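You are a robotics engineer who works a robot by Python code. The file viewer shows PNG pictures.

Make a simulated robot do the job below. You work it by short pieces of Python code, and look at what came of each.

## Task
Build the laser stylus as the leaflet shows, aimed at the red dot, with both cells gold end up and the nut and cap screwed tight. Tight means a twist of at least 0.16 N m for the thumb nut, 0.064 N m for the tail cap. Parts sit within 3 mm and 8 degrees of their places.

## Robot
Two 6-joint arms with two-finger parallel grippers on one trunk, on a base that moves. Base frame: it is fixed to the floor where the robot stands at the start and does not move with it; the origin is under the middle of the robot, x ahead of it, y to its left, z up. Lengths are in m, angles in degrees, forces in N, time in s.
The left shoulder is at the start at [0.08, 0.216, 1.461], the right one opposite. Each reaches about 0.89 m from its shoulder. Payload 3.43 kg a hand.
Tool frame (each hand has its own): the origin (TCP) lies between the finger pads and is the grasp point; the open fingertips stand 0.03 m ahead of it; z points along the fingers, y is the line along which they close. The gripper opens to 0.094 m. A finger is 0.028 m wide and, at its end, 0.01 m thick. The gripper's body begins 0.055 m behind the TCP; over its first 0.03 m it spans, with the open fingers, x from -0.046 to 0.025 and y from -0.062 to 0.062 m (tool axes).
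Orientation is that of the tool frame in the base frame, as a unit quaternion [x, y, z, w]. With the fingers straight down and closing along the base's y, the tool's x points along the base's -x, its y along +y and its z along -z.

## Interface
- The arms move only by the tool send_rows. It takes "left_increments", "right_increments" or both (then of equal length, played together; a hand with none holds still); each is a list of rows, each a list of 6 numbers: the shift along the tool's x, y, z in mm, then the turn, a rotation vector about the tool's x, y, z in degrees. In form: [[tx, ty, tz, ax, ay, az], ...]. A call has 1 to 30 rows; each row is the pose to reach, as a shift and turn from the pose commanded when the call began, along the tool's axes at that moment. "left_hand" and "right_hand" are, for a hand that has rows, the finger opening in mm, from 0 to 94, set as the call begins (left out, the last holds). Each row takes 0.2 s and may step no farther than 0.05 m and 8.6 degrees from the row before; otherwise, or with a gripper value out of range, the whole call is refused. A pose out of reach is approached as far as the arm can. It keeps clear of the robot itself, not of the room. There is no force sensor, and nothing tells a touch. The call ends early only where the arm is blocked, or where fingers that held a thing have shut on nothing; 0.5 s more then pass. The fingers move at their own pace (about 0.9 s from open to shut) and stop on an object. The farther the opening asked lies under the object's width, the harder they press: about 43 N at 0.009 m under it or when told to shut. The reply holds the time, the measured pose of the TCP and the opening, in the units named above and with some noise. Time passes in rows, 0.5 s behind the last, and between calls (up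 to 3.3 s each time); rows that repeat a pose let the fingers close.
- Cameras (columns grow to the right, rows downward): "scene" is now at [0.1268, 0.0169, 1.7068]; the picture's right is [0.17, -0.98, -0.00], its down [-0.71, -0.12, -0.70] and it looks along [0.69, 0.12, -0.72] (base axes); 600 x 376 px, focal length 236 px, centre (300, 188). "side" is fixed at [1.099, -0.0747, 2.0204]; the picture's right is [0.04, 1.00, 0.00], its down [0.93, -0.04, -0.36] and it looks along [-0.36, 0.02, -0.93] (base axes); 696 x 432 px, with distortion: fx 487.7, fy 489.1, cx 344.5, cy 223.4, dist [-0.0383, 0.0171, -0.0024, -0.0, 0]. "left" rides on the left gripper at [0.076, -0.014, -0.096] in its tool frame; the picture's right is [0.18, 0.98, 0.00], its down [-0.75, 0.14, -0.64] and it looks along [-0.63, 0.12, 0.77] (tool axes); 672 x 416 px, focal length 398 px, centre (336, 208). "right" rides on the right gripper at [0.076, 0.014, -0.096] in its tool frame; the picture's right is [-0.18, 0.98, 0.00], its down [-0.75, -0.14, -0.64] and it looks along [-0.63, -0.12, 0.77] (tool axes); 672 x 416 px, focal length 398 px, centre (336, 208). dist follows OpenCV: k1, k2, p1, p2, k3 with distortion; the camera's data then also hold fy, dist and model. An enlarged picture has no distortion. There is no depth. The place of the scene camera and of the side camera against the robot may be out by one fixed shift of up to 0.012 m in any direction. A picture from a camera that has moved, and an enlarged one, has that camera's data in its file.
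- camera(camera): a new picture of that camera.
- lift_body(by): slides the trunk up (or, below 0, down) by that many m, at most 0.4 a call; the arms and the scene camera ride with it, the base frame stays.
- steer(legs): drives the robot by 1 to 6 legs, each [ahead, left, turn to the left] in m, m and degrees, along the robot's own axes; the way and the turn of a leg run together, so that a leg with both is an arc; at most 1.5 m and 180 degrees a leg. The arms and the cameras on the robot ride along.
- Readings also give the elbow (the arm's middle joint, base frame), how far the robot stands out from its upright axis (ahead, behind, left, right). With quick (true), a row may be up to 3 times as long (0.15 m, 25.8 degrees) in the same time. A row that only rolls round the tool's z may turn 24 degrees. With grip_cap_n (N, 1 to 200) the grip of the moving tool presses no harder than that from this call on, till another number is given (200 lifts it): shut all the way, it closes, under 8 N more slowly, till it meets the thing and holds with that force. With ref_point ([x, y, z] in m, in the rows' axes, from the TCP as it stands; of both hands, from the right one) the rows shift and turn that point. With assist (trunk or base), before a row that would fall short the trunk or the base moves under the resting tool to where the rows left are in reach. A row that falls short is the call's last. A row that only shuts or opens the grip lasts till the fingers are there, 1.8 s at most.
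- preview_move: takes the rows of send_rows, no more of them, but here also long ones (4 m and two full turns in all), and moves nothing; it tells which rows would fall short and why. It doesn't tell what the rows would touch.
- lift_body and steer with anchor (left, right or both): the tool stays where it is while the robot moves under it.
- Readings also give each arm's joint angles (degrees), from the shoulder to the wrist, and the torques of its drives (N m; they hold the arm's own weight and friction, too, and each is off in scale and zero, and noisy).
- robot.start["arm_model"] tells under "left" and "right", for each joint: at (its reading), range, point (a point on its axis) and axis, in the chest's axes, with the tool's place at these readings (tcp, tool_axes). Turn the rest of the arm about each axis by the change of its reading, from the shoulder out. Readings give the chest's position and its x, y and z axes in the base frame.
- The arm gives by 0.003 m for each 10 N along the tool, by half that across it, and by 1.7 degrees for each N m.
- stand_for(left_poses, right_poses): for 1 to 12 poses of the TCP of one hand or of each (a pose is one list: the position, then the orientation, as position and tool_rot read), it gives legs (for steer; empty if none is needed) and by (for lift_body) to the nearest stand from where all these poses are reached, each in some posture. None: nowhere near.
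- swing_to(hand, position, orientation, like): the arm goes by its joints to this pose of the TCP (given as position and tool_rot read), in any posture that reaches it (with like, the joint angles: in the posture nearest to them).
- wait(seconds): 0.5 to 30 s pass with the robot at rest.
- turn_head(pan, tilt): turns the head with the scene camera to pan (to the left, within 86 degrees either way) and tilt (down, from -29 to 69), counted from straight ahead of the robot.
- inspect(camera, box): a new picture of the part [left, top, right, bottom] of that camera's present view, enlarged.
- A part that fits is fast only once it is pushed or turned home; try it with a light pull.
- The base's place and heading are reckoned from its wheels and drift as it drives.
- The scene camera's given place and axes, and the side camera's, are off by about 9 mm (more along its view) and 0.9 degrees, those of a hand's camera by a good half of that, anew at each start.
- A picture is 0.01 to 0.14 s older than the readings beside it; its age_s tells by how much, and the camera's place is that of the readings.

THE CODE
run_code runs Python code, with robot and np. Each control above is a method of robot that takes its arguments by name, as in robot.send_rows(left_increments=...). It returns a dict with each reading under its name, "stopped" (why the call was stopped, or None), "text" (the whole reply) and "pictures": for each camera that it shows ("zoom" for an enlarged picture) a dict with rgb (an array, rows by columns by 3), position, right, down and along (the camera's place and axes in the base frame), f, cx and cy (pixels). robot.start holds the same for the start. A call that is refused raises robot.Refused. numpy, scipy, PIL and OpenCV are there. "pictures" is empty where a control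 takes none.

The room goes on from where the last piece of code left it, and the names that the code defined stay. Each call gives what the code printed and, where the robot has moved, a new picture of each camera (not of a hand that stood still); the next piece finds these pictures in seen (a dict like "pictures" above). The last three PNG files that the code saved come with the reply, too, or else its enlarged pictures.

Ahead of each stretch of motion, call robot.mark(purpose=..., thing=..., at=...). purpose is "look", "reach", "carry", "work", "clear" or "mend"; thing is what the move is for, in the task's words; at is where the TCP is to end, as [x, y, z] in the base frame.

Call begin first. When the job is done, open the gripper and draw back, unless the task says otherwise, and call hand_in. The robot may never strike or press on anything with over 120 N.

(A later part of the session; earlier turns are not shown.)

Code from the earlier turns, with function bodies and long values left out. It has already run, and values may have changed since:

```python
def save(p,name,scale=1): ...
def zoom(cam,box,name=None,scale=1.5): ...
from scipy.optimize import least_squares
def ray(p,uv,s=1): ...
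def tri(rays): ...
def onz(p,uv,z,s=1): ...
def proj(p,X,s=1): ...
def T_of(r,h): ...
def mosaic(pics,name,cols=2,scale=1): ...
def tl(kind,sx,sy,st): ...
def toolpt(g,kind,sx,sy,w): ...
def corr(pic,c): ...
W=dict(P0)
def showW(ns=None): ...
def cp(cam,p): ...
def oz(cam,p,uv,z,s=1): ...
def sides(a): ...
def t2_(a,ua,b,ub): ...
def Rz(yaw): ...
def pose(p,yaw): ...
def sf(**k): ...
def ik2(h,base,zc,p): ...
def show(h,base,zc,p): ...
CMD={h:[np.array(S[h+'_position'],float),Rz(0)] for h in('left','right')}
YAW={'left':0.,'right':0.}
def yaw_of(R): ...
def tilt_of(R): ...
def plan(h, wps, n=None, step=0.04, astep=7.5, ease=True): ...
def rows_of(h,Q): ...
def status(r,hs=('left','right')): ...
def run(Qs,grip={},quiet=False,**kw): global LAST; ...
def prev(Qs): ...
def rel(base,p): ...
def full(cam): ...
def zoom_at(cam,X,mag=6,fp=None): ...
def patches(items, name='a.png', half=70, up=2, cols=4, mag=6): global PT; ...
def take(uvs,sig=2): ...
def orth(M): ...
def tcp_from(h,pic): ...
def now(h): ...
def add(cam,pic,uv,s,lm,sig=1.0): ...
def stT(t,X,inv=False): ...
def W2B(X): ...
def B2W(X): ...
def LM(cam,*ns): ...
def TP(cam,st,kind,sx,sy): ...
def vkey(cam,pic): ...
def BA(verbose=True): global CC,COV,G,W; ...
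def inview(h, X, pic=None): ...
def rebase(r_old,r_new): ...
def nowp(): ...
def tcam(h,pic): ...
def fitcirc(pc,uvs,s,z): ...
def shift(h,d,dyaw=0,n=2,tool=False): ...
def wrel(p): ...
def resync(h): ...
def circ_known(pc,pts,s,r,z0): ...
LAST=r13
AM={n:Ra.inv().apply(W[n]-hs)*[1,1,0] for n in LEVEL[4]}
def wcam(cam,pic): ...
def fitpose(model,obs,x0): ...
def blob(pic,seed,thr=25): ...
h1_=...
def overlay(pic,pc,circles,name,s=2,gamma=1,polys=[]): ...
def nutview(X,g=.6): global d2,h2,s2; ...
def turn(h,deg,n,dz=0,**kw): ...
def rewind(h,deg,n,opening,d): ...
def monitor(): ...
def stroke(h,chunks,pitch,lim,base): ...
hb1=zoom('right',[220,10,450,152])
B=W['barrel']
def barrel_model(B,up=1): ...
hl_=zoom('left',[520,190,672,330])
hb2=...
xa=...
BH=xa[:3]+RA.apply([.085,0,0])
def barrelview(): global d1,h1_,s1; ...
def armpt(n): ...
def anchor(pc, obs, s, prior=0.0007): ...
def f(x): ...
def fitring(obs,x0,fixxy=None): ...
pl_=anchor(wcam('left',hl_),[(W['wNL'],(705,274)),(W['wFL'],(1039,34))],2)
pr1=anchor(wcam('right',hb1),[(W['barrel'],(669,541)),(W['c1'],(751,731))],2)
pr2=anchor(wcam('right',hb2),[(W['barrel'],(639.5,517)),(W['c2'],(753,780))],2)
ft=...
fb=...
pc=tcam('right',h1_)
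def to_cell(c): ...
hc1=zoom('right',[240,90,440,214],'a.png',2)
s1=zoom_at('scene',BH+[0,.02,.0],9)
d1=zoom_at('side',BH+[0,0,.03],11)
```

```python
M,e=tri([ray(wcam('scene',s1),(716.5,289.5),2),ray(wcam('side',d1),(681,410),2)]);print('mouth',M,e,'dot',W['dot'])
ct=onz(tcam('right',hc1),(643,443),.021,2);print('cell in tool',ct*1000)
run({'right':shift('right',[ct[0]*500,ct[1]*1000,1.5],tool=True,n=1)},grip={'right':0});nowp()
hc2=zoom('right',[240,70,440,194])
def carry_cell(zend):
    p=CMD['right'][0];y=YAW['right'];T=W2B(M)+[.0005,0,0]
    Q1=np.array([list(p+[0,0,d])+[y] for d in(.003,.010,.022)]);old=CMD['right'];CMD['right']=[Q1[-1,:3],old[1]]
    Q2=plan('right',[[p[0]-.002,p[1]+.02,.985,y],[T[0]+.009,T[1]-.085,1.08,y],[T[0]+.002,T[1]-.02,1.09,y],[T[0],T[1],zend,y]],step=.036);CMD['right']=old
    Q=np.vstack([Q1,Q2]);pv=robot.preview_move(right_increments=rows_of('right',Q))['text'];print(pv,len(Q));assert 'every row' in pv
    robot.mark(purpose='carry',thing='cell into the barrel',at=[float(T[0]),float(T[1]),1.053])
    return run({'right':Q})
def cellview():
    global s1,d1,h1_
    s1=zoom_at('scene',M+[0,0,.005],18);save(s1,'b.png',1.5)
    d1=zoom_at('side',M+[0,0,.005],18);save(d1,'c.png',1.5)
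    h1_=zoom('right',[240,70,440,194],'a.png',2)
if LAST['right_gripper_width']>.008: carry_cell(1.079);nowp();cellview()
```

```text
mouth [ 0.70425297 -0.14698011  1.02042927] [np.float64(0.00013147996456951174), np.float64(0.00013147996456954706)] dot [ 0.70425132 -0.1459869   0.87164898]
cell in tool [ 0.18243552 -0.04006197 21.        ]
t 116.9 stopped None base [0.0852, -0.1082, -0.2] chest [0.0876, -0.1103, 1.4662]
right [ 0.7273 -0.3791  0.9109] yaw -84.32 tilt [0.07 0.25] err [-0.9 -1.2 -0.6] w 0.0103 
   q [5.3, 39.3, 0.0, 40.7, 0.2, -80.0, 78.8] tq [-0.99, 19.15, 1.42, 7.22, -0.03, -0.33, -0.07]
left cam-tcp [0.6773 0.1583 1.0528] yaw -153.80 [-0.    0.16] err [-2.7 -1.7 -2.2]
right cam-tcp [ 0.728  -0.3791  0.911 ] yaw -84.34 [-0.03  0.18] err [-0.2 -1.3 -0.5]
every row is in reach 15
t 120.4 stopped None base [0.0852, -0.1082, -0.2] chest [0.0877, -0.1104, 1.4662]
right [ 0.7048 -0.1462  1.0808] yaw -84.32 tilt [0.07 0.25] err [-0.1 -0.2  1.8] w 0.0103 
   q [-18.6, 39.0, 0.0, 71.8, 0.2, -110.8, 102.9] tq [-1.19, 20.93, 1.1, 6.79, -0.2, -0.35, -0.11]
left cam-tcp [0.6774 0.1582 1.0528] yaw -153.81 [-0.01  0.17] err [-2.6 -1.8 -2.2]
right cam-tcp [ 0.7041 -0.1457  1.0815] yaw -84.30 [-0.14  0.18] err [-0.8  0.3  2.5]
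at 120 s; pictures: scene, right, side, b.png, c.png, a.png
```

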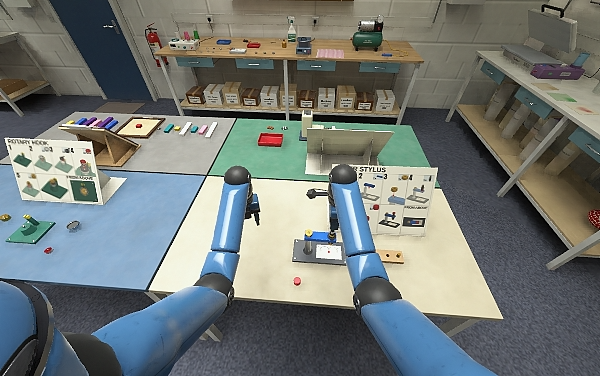

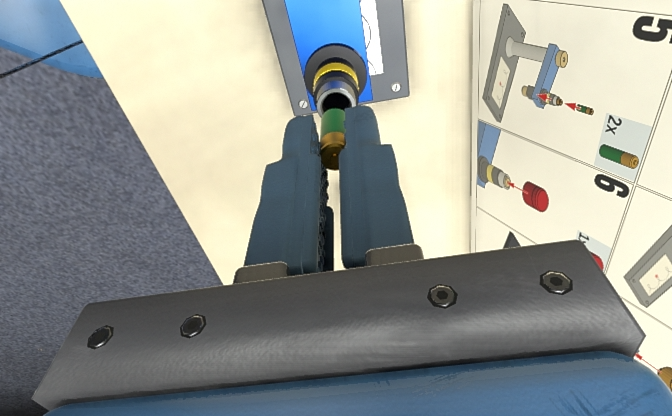

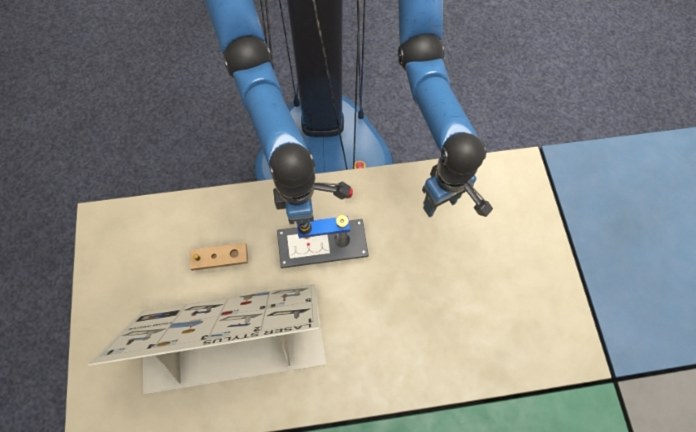

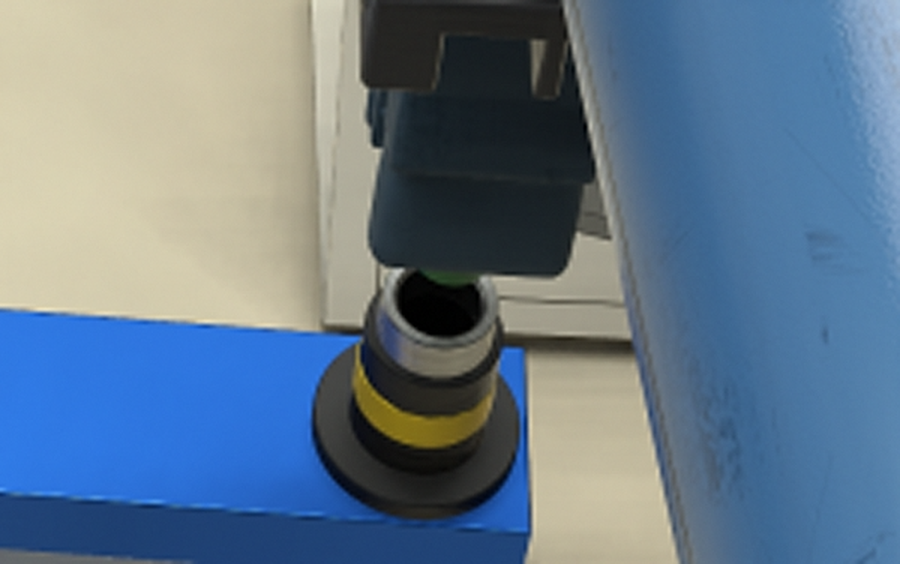

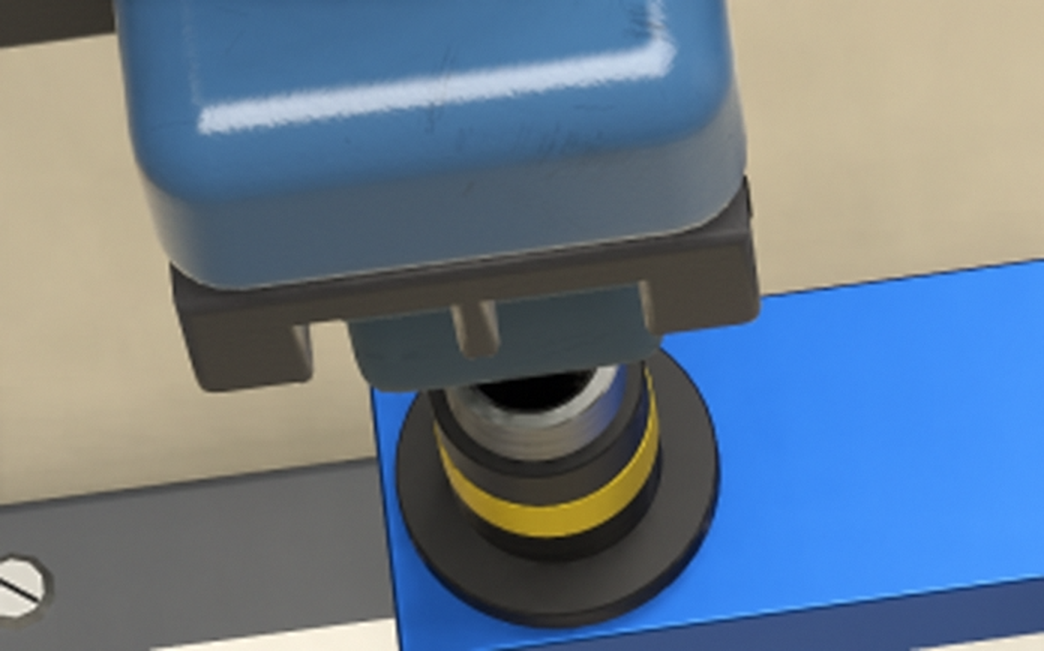

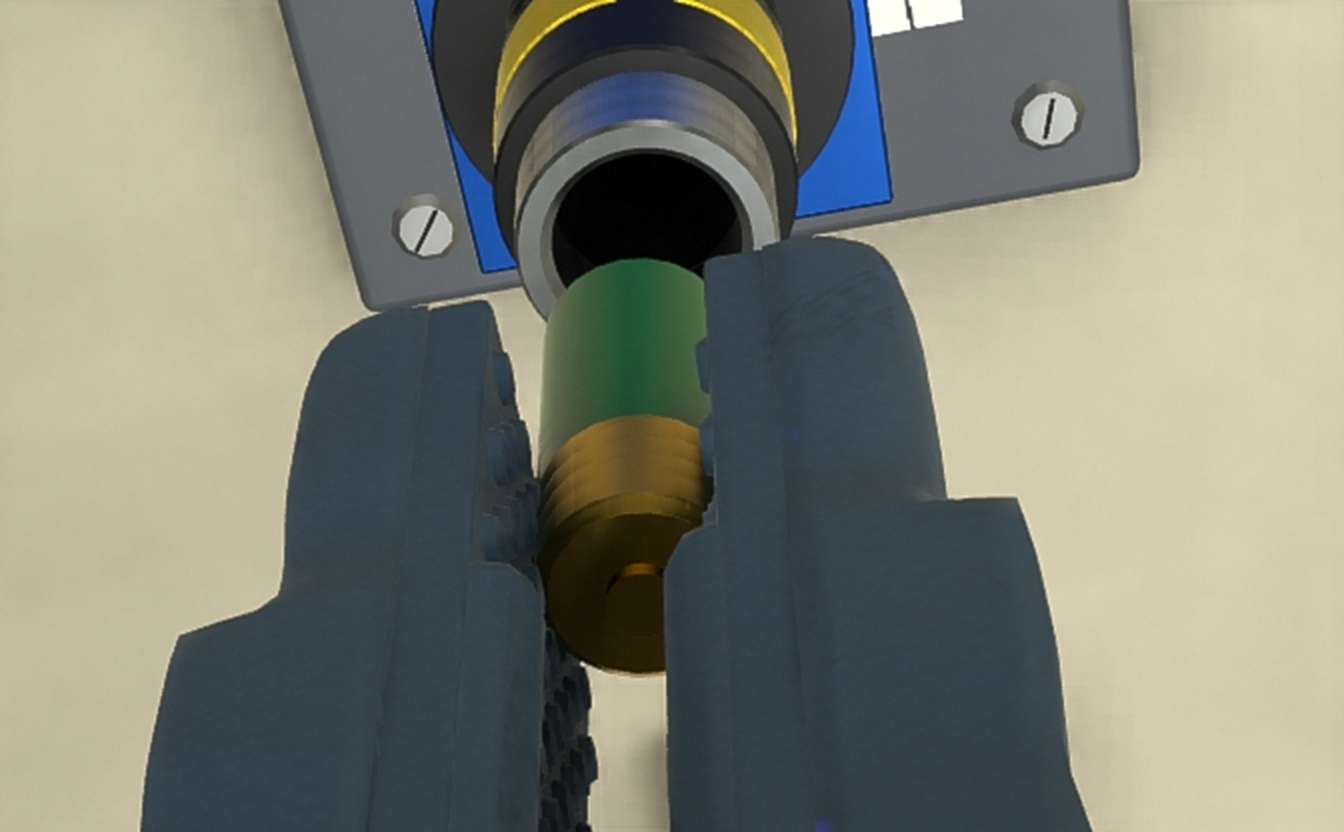

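```python
pc=tcam('right',h1_)
mo=[(514,245),(545,165),(645,121),(745,160),(778,232),(530,300)];mi=[(553,236),(575,181),(645,152),(715,178),(741,232)];cb=[(566,290),(600,266),(640,258),(680,266),(703,279)]
def cen(pc,pts,s,z,r):
    P=np.array([onz(pc,u,z,s)[:2] for u in pts]);return least_squares(lambda x:np.linalg.norm(P-x,axis=1)-r,P.mean(0)*0 if abs(P.mean(0)[0])<.1 else P.mean(0)).x
for z in(.0595,.0605,.0615): print(z,fitcirc(pc,mo,2,z+.0003)[0]*1000,fitcirc(pc,mi,2,z)[0]*1000)
for z in(.048,.049,.050): print(z,cen(pc,cb,2,z,.006)*1000)
print('band',[cen(pc,[(552,458),(590,425),(640,415),(698,427)],2,z,.006)*1000 for z in(.029,.030)],'top',cen(pc,[(545,575),(580,512),(640,492),(700,508),(575,655),(640,677)],2,.0203,.006)*1000)
p_,R_=now('right');C_=B2W(p_+R_.apply([0,0,.049]));print(C_,M)
overlay(s1,wcam('scene',s1),[(M,.0087),(np.r_[M[:2],C_[2]],.006)],'b.png',2,.6)
overlay(h1_,pc,[([0,0,.049],.006),([0,0,.0605],.0087),([0,0,.0203],.006)],'a.png',2,.7)
```

```text
0.0595 [0.80691861 0.58605662 8.70376124] [1.35648728 0.69695302 6.20041551]
0.0605 [0.32782468 0.50395079 8.75700031] [0.87988035 0.61537582 6.23841186]
0.0615 [-0.15126922  0.42184495  8.81023936] [0.40327342 0.53379862 6.27640822]
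0.048 [-0.08137289 -0.09201532]
0.049 [-0.55799848 -0.17992115]
0.05 [-1.03455576 -0.26781261]
band [array([-0.17087633, -0.12461675]), array([-0.71608682, -0.23333646])] top [-0.14496113  0.24651296]
[ 0.70383469 -0.14651862  1.03213543] [ 0.70425297 -0.14698011  1.02042927]
at 120 s; pictures: b.png, a.png
```

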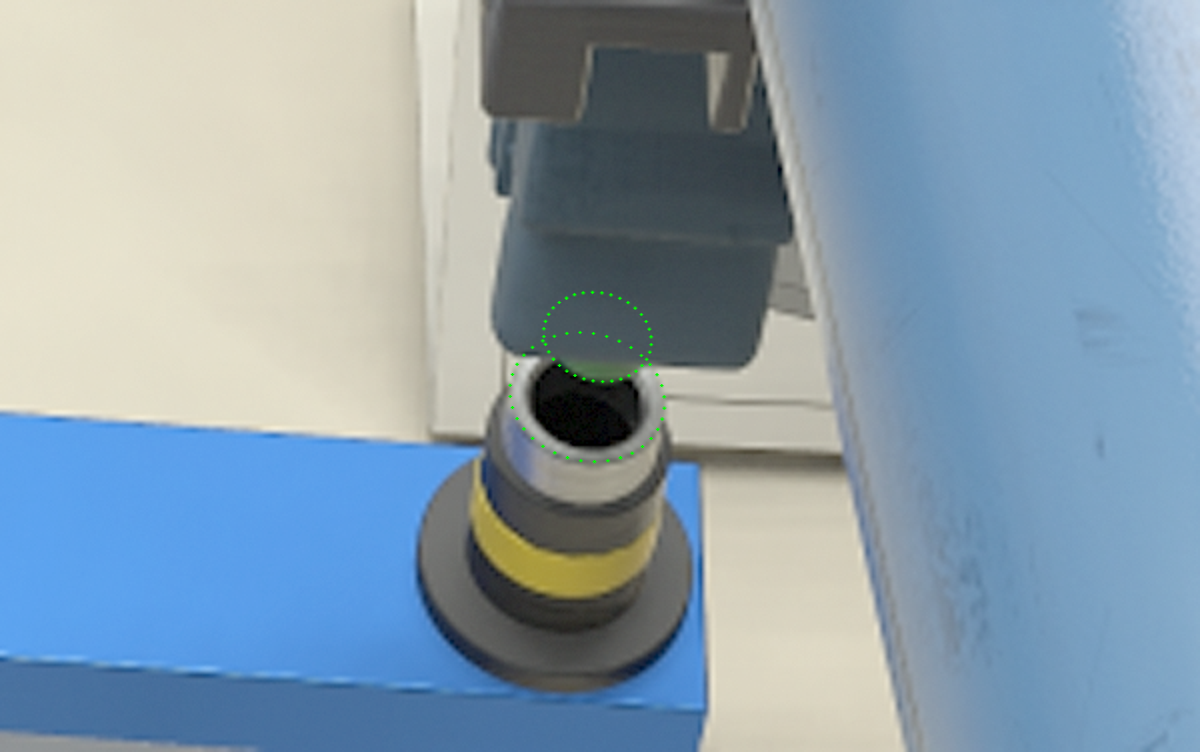

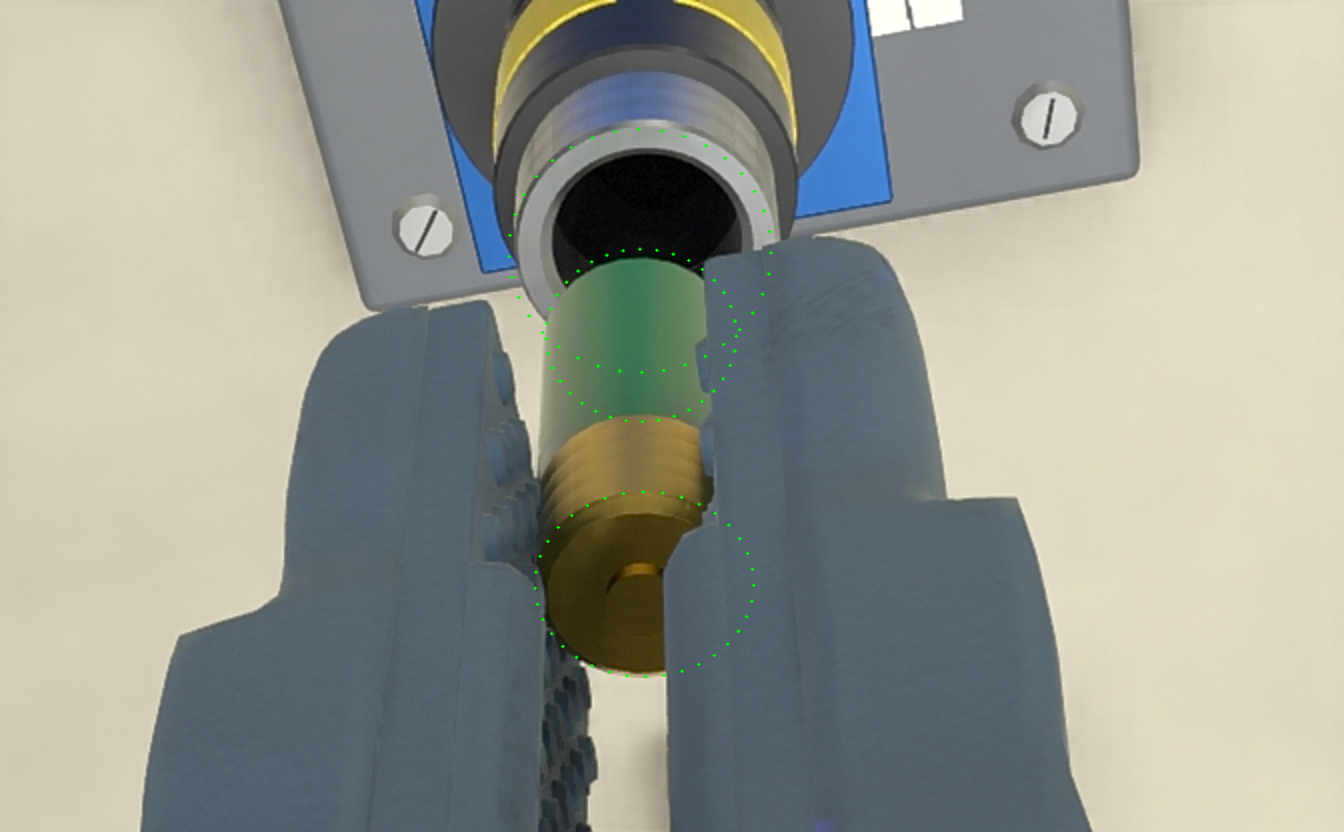

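```python
run({'right':shift('right',[.4,.1,-11],n=3)});nowp();cellview()
p_,R_=now('right');zm=(p_[2]+LAST['right_position'][2])/2-W2B(M)[2]
overlay(h1_,tcam('right',h1_),[([-.0001,0,zm+.0003],.0087)],'a.png',2,.7)
overlay(s1,wcam('scene',s1),[(M,.0087),(M+[0,0,zm-.0485],.006)],'b.png',2,.6)
```

```text
t 121.3 stopped None base [0.0852, -0.1082, -0.2] chest [0.0875, -0.1101, 1.4662]
right [ 0.7039 -0.1471  1.0681] yaw -84.32 tilt [0.07 0.25] err [-1.4 -1.2  0.1] w 0.0103 
   q [-18.5, 38.6, 0.0, 70.4, 0.2, -109.0, 102.7] tq [-1.09, 20.43, 1.1, 7.34, -0.15, -0.64, -0.12]
left cam-tcp [0.6773 0.1584 1.0528] yaw -153.80 [-0.    0.15] err [-2.7 -1.6 -2.2]
right cam-tcp [ 0.7039 -0.1485  1.0694] yaw -84.26 [0.01 0.16] err [-1.4 -2.5  1.4]
at 121 s; pictures: scene, right, side, c.png, a.png, b.png
```

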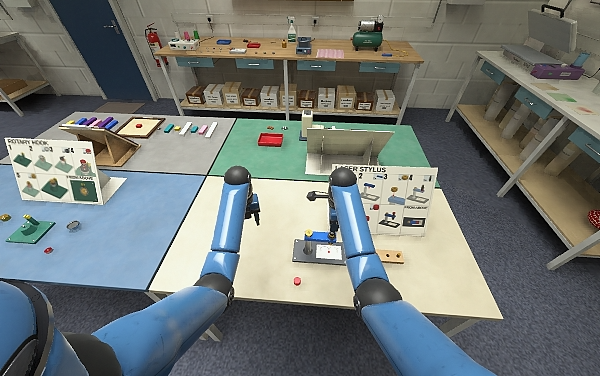

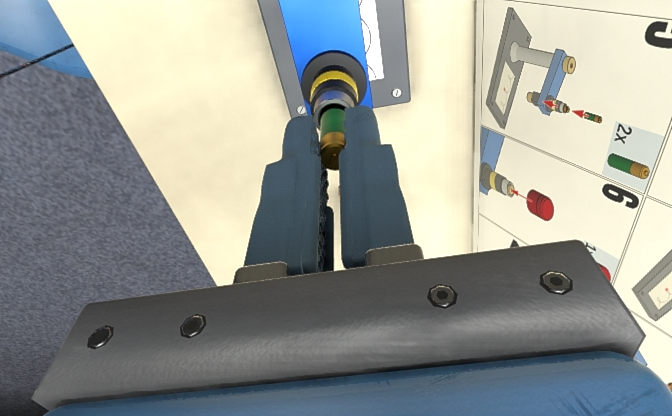

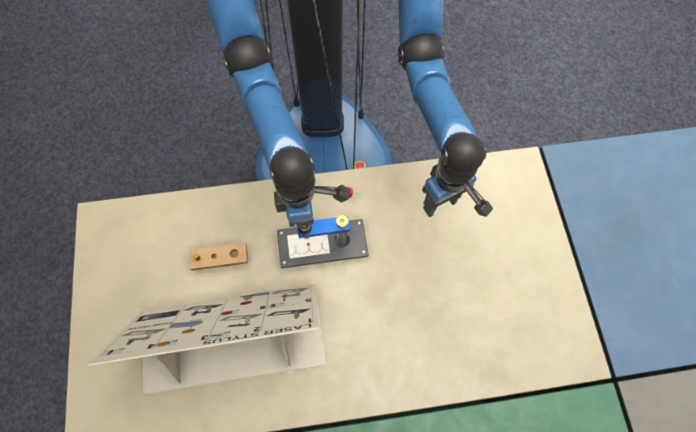

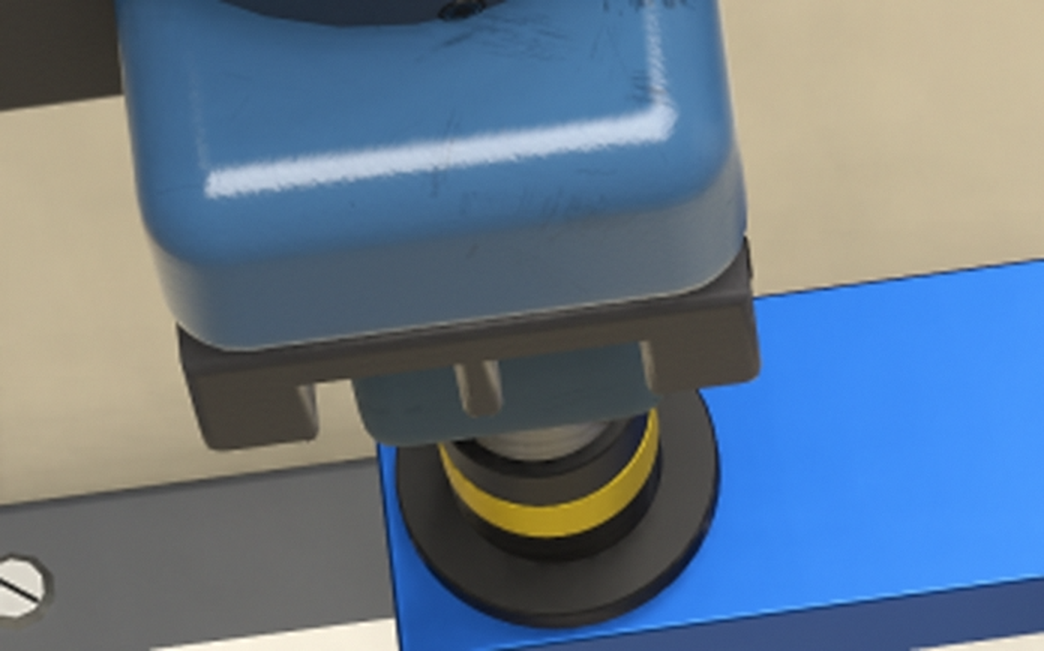

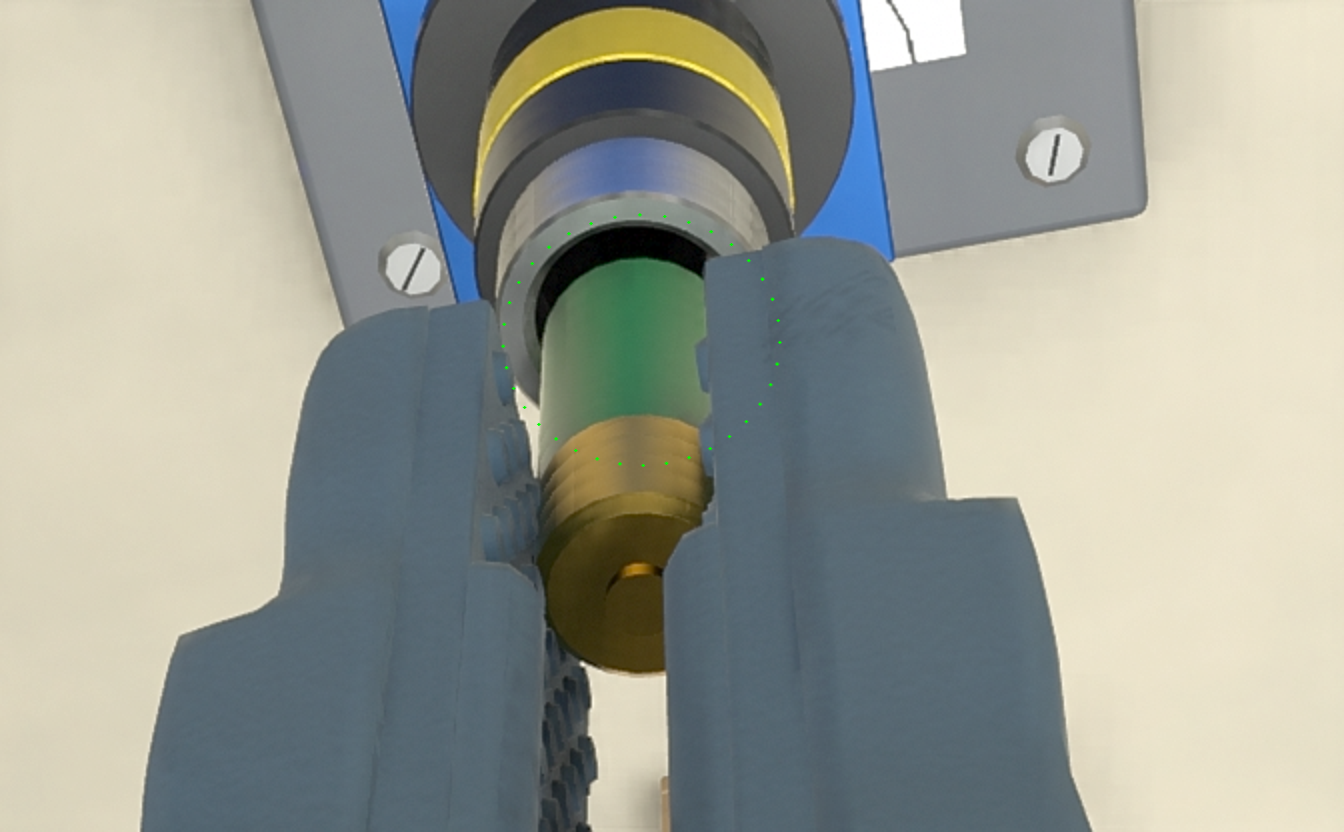

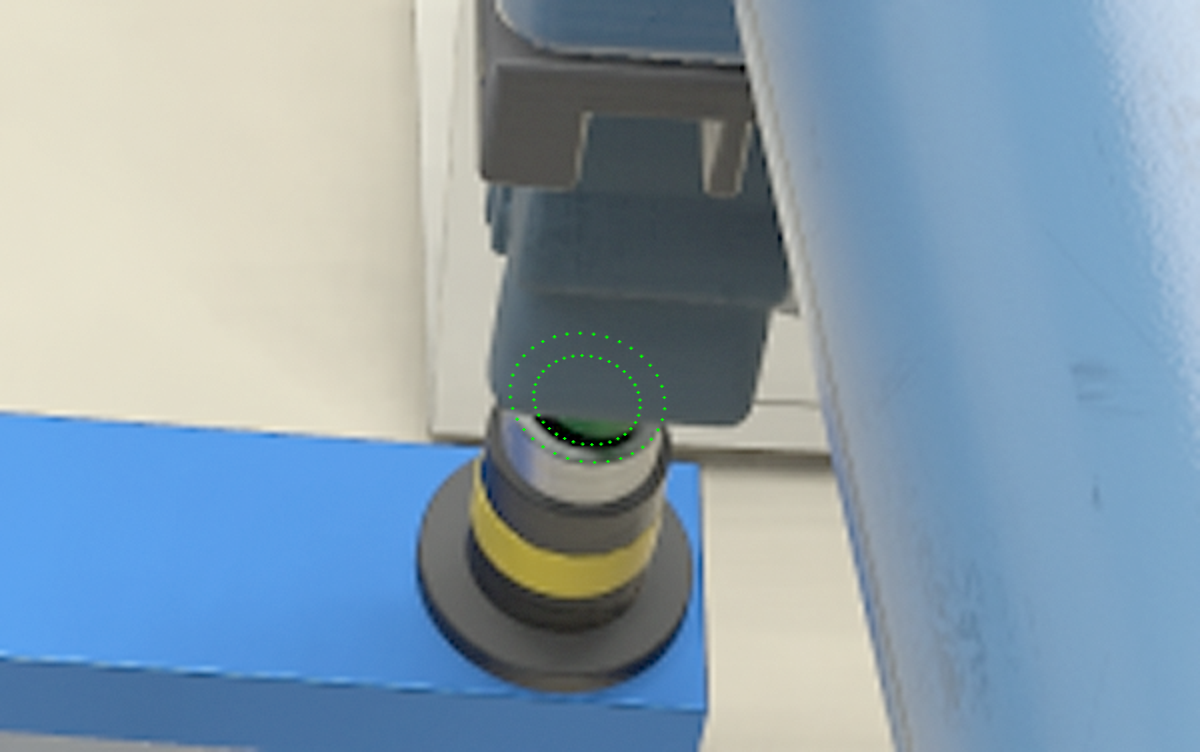

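```python
def cell_offset(mo,sc,cb=[(566,290),(600,266),(640,258),(680,266),(703,279)]):
    pc=tcam('right',h1_);ps=wcam('scene',s1);R=CMD['right'][1]
    c0=np.r_[cen(pc,cb,2,.048,.006),.048]
    def f(d):   # d: mouth minus cell end, tool axes
        m=c0+d;e1=[np.linalg.norm(onz(pc,u,m[2]+.0003,2)[:2]-m[:2])-.00872 for u in mo]
        Cw=M-R.apply(d);e2=[np.linalg.norm(onz(ps,u,Cw[2],2)[:2]-Cw[:2])-.006 for u in sc]
        return np.r_[np.array(e1)*2,e2]*1000
    sol=least_squares(f,[0,0,.001],x_scale=.001);print(c0*1000,'tool',sol.x*1000,'world',R.apply(sol.x)*1000,sol.fun.round(2));return R.apply(sol.x)*1000
d=cell_offset([(497,315),(530,237),(637,191),(740,228),(515,378),(580,202),(690,200)],[(562,418),(578,430),(597,434),(615,431),(630,422)])
```

```text
[-0.08137289 -0.09201532 48.        ] tool [ 0.73812707 -0.07135403  1.81354558] world [-0.14383559  0.72748491 -1.81354558] [ 0.21 -0.05 -0.08  0.42  0.17 -0.06  0.01 -0.2   0.17  0.18 -0.01 -0.29]
at 121 s; pictures: none, as the robot has not moved
```

```python
def feed(d,zs):
    p=CMD['right'][0];y=YAW['right'];return run({'right':np.array([list(p+np.array([d[0],d[1],-z])/1000)+[y] for z in zs])})
feed(d,[.5,2,5,8]);cellview()
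```

```text
t 122.4 stopped None base [0.0852, -0.1082, -0.2] chest [0.0876, -0.1102, 1.4662]
right [ 0.7053 -0.1455  1.0595] yaw -84.32 tilt [-0.09  0.24] err [ 0.2 -0.3 -0.5] w 0.0103 
   q [-18.7, 38.5, 0.0, 68.9, 0.2, -107.4, 102.9] tq [-0.54, 19.69, 1.11, 6.85, -0.19, -0.31, -0.19]
at 122 s; pictures: scene, right, side, b.png, c.png, a.png
```

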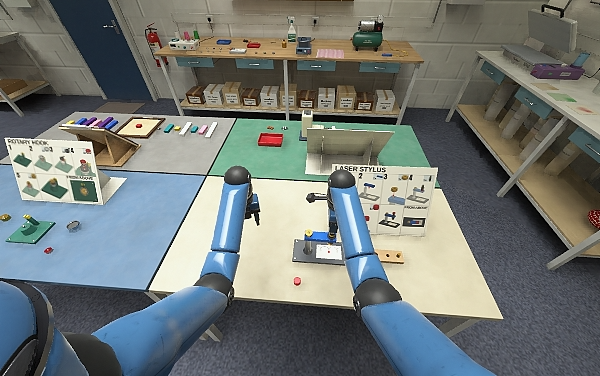

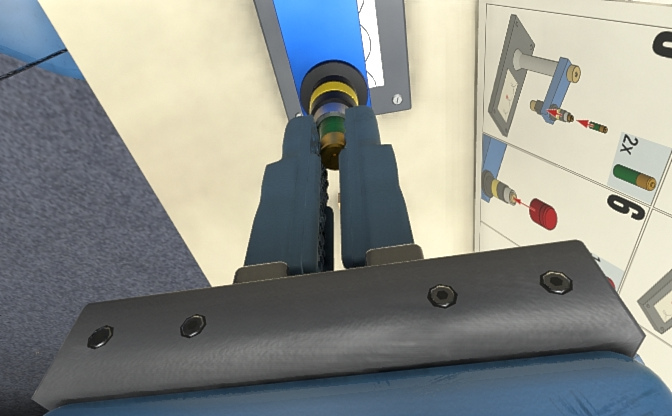

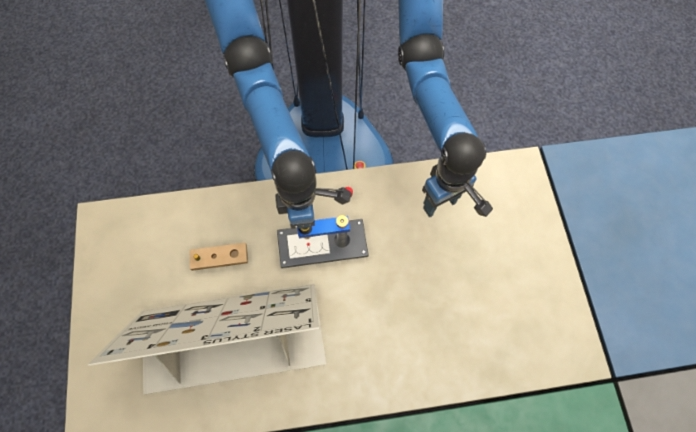

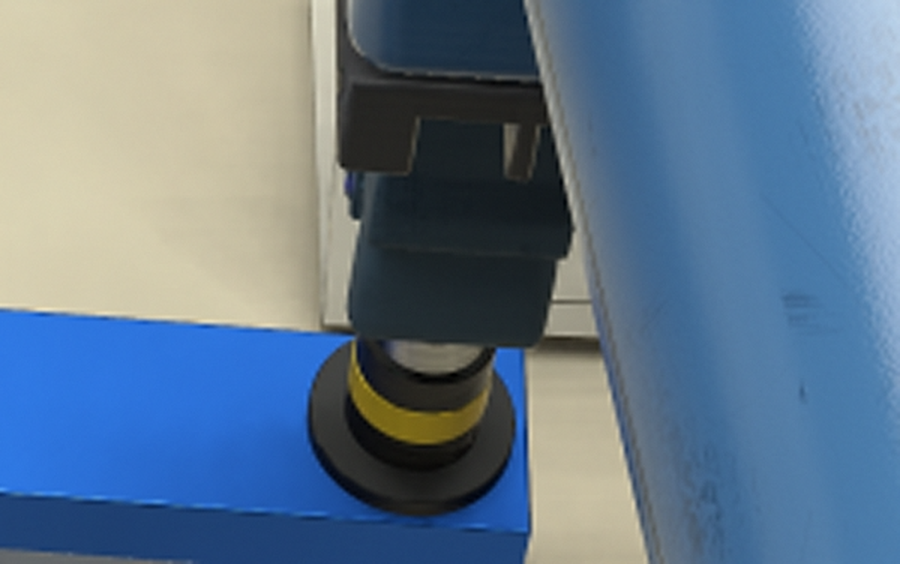

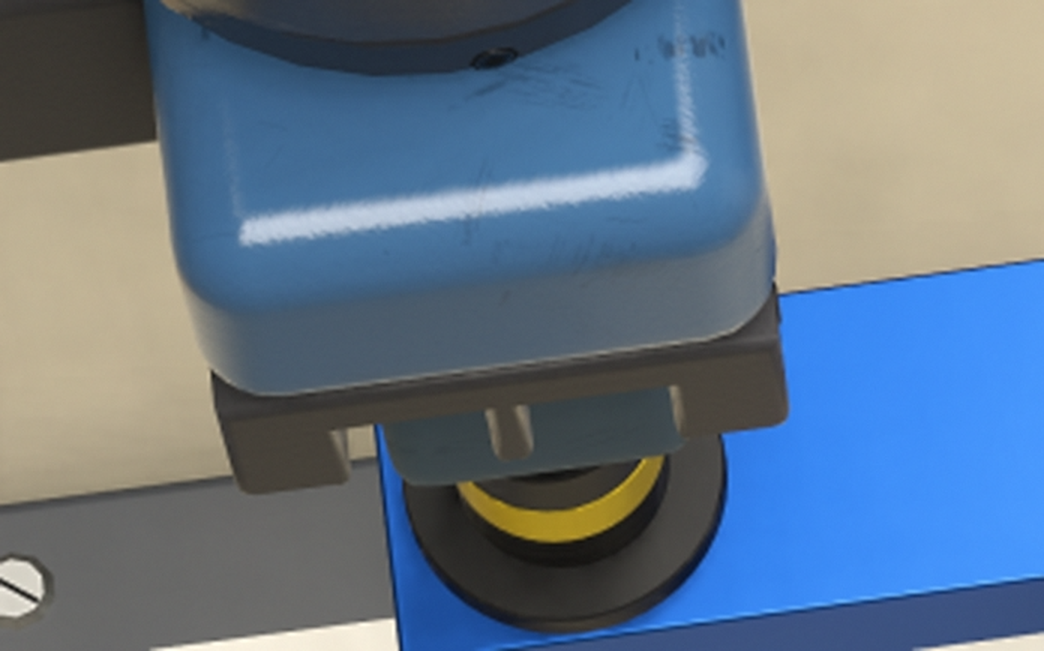

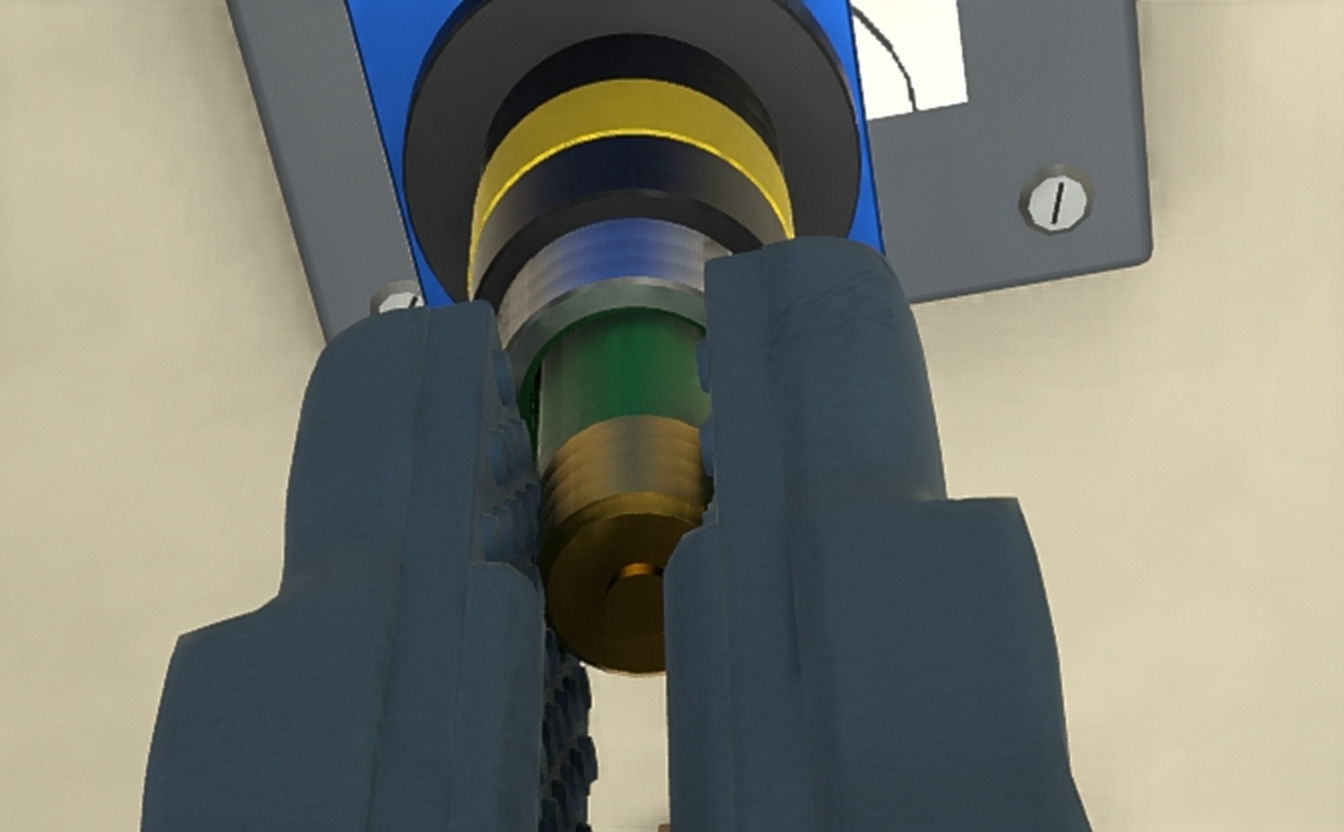

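```python
feed([-.5,-.3],[2.5,5.5,7.2]);CELLPOS=CMD['right'][0].copy()
robot.mark(purpose='clear',thing='cell',at=[float(v) for v in CELLPOS])
run({'right':shift('right',[0,0,0],n=1)},grip={'right':32});cellview()
save({'rgb':np.clip(255*(h1_['rgb']/255.)**.5,0,255)},'a.png',2)
```

```text
t 123.5 stopped None base [0.0852, -0.1082, -0.2] chest [0.0876, -0.1102, 1.4662]
right [ 0.7044 -0.1451  1.0542] yaw -84.32 tilt [0.07 0.25] err [-0.2  0.4  1.4] w 0.0103 
   q [-18.7, 38.1, 0.0, 68.5, 0.2, -106.6, 102.9] tq [-0.36, 20.22, 1.2, 7.24, -0.2, -0.33, -0.08]
t 124.2 stopped None base [0.0852, -0.1082, -0.2] chest [0.0875, -0.1102, 1.4662]
right [ 0.7047 -0.1451  1.0521] yaw -84.32 tilt [-0.09  0.24] err [ 0.1  0.4 -0.7] w 0.0325 
   q [-18.7, 38.2, 0.0, 68.2, 0.2, -106.4, 102.9] tq [-0.52, 20.4, 1.13, 7.68, -0.24, -0.44, -0.16]
at 124 s; pictures: scene, right, side, b.png, c.png, a.png
```

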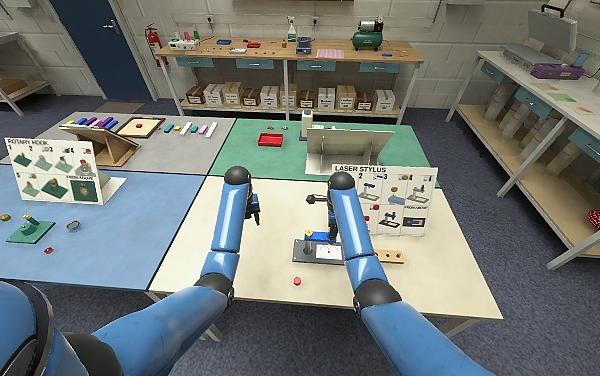

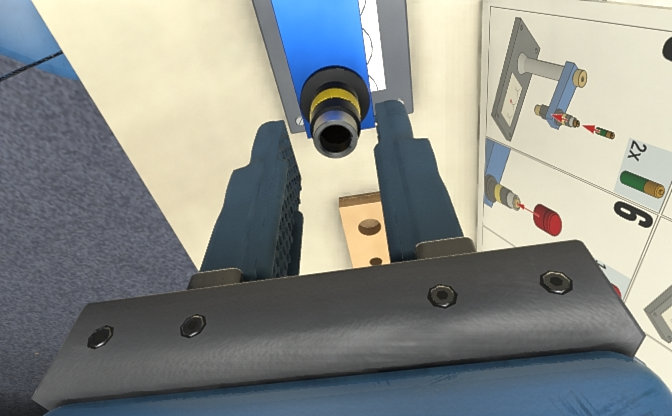

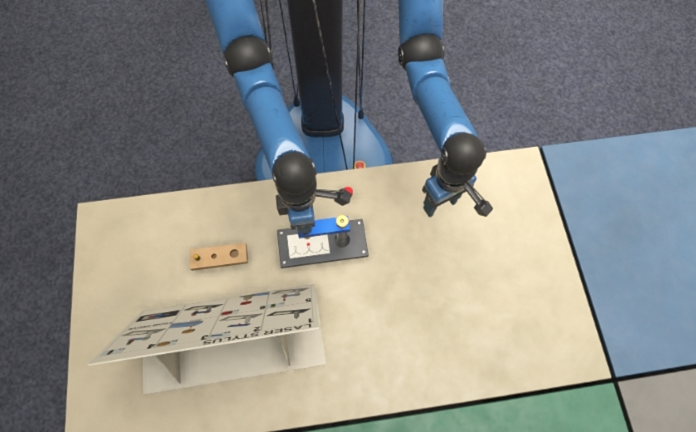

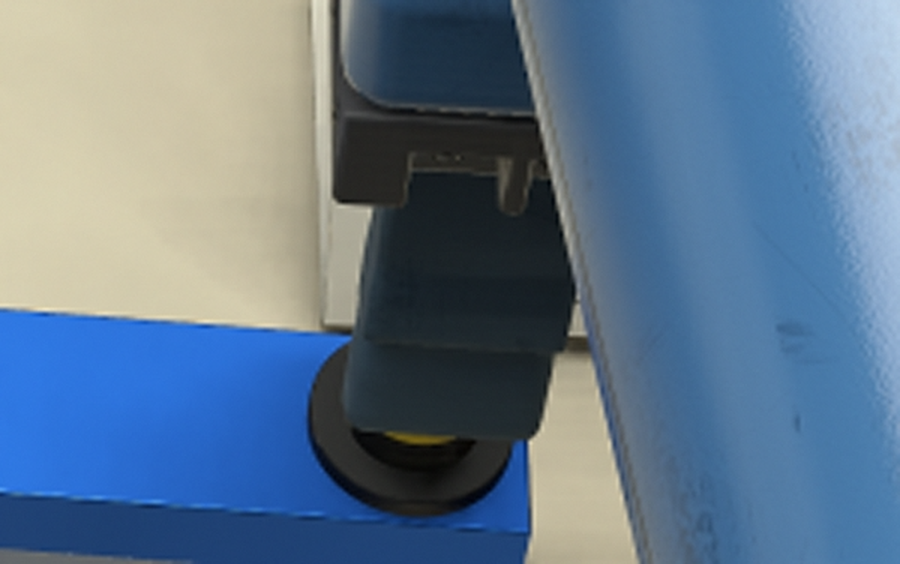

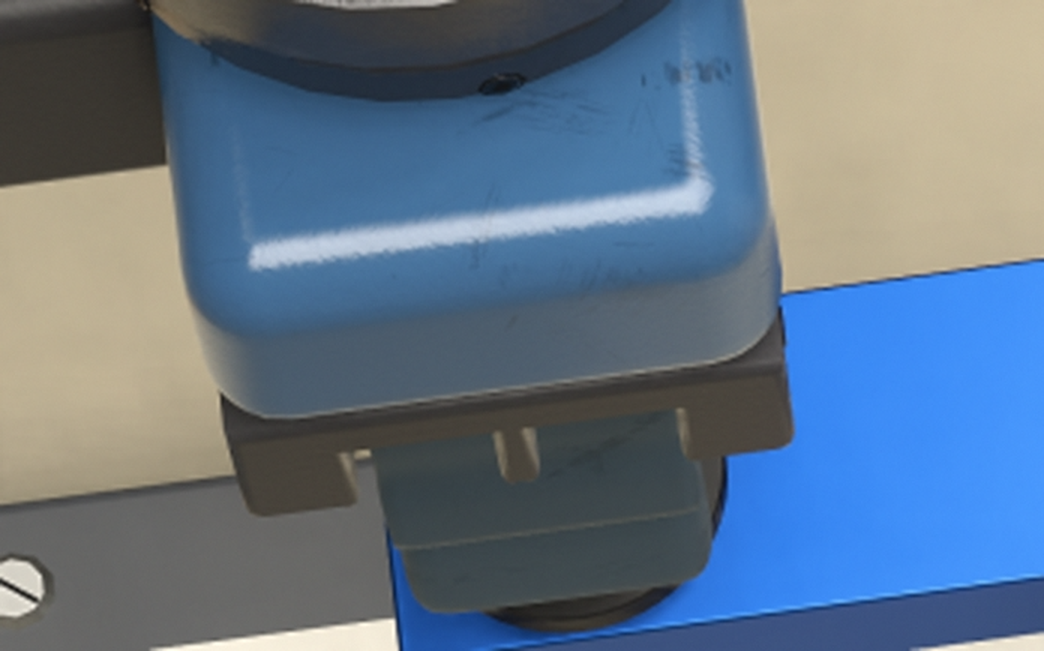

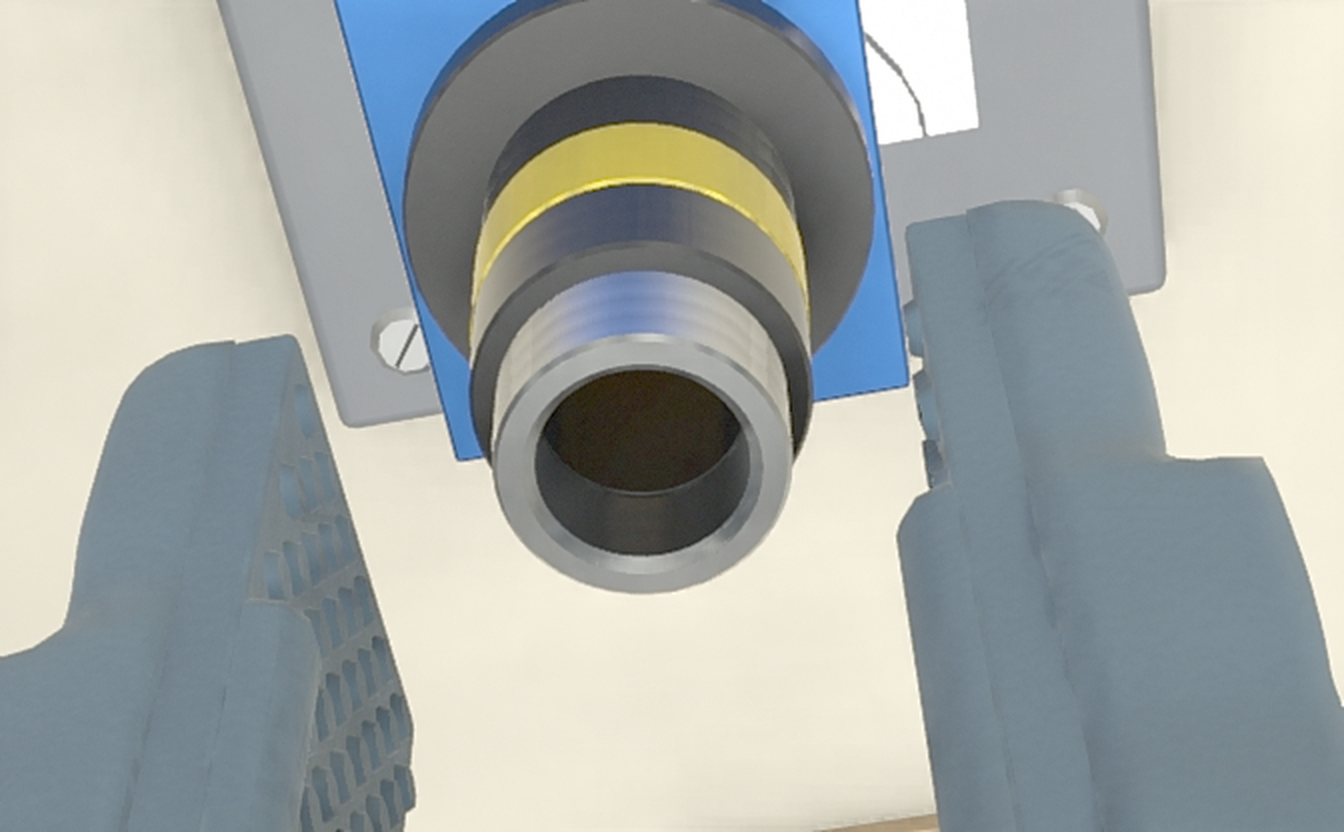

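```python
p=CMD['right'][0];y=YAW['right'];T=W2B(W['c2'])+[.0005,.0006,0]
Q=plan('right',[[p[0]+.001,p[1]-.012,1.06,y],[p[0]+.007,p[1]-.07,1.058,y],[T[0]-.002,T[1]+.035,.975,y],[T[0],T[1],.935,y],[T[0],T[1],.9115,y]],step=.033)
pv=robot.preview_move(right_increments=rows_of('right',Q))['text'];print(pv,len(Q));assert 'every row' in pv
robot.mark(purpose='reach',thing='second cell',at=[float(T[0]),float(T[1]),.9115])
run({'right':Q});nowp()
hc1=zoom('right',[240,90,440,214],'a.png',2)
s1=zoom_at('scene',BH+[0,.02,.0],9);save(s1,'b.png',2)
d1=zoom_at('side',BH+[0,0,.03],11);save(d1,'c.png',2)
```

```text
every row is in reach 14
t 127.4 stopped None base [0.0852, -0.1082, -0.2] chest [0.0875, -0.1102, 1.4662]
right [ 0.7313 -0.4181  0.9129] yaw -84.32 tilt [-0.09  0.24] err [-0.8 -0.4  1.4] w 0.0325 
   q [9.1, 42.1, 0.0, 35.6, 0.2, -77.9, 75.0] tq [-1.3, 20.12, 0.82, 6.7, -0.21, -0.41, -0.22]
left cam-tcp [0.6773 0.1583 1.0528] yaw -153.80 [-0.    0.16] err [-2.7 -1.7 -2.2]
right cam-tcp [ 0.7324 -0.4185  0.9139] yaw -84.25 [-0.06  0.16] err [ 0.3 -0.8  2.4]
at 127 s; pictures: scene, right, side, a.png, b.png, c.png
```

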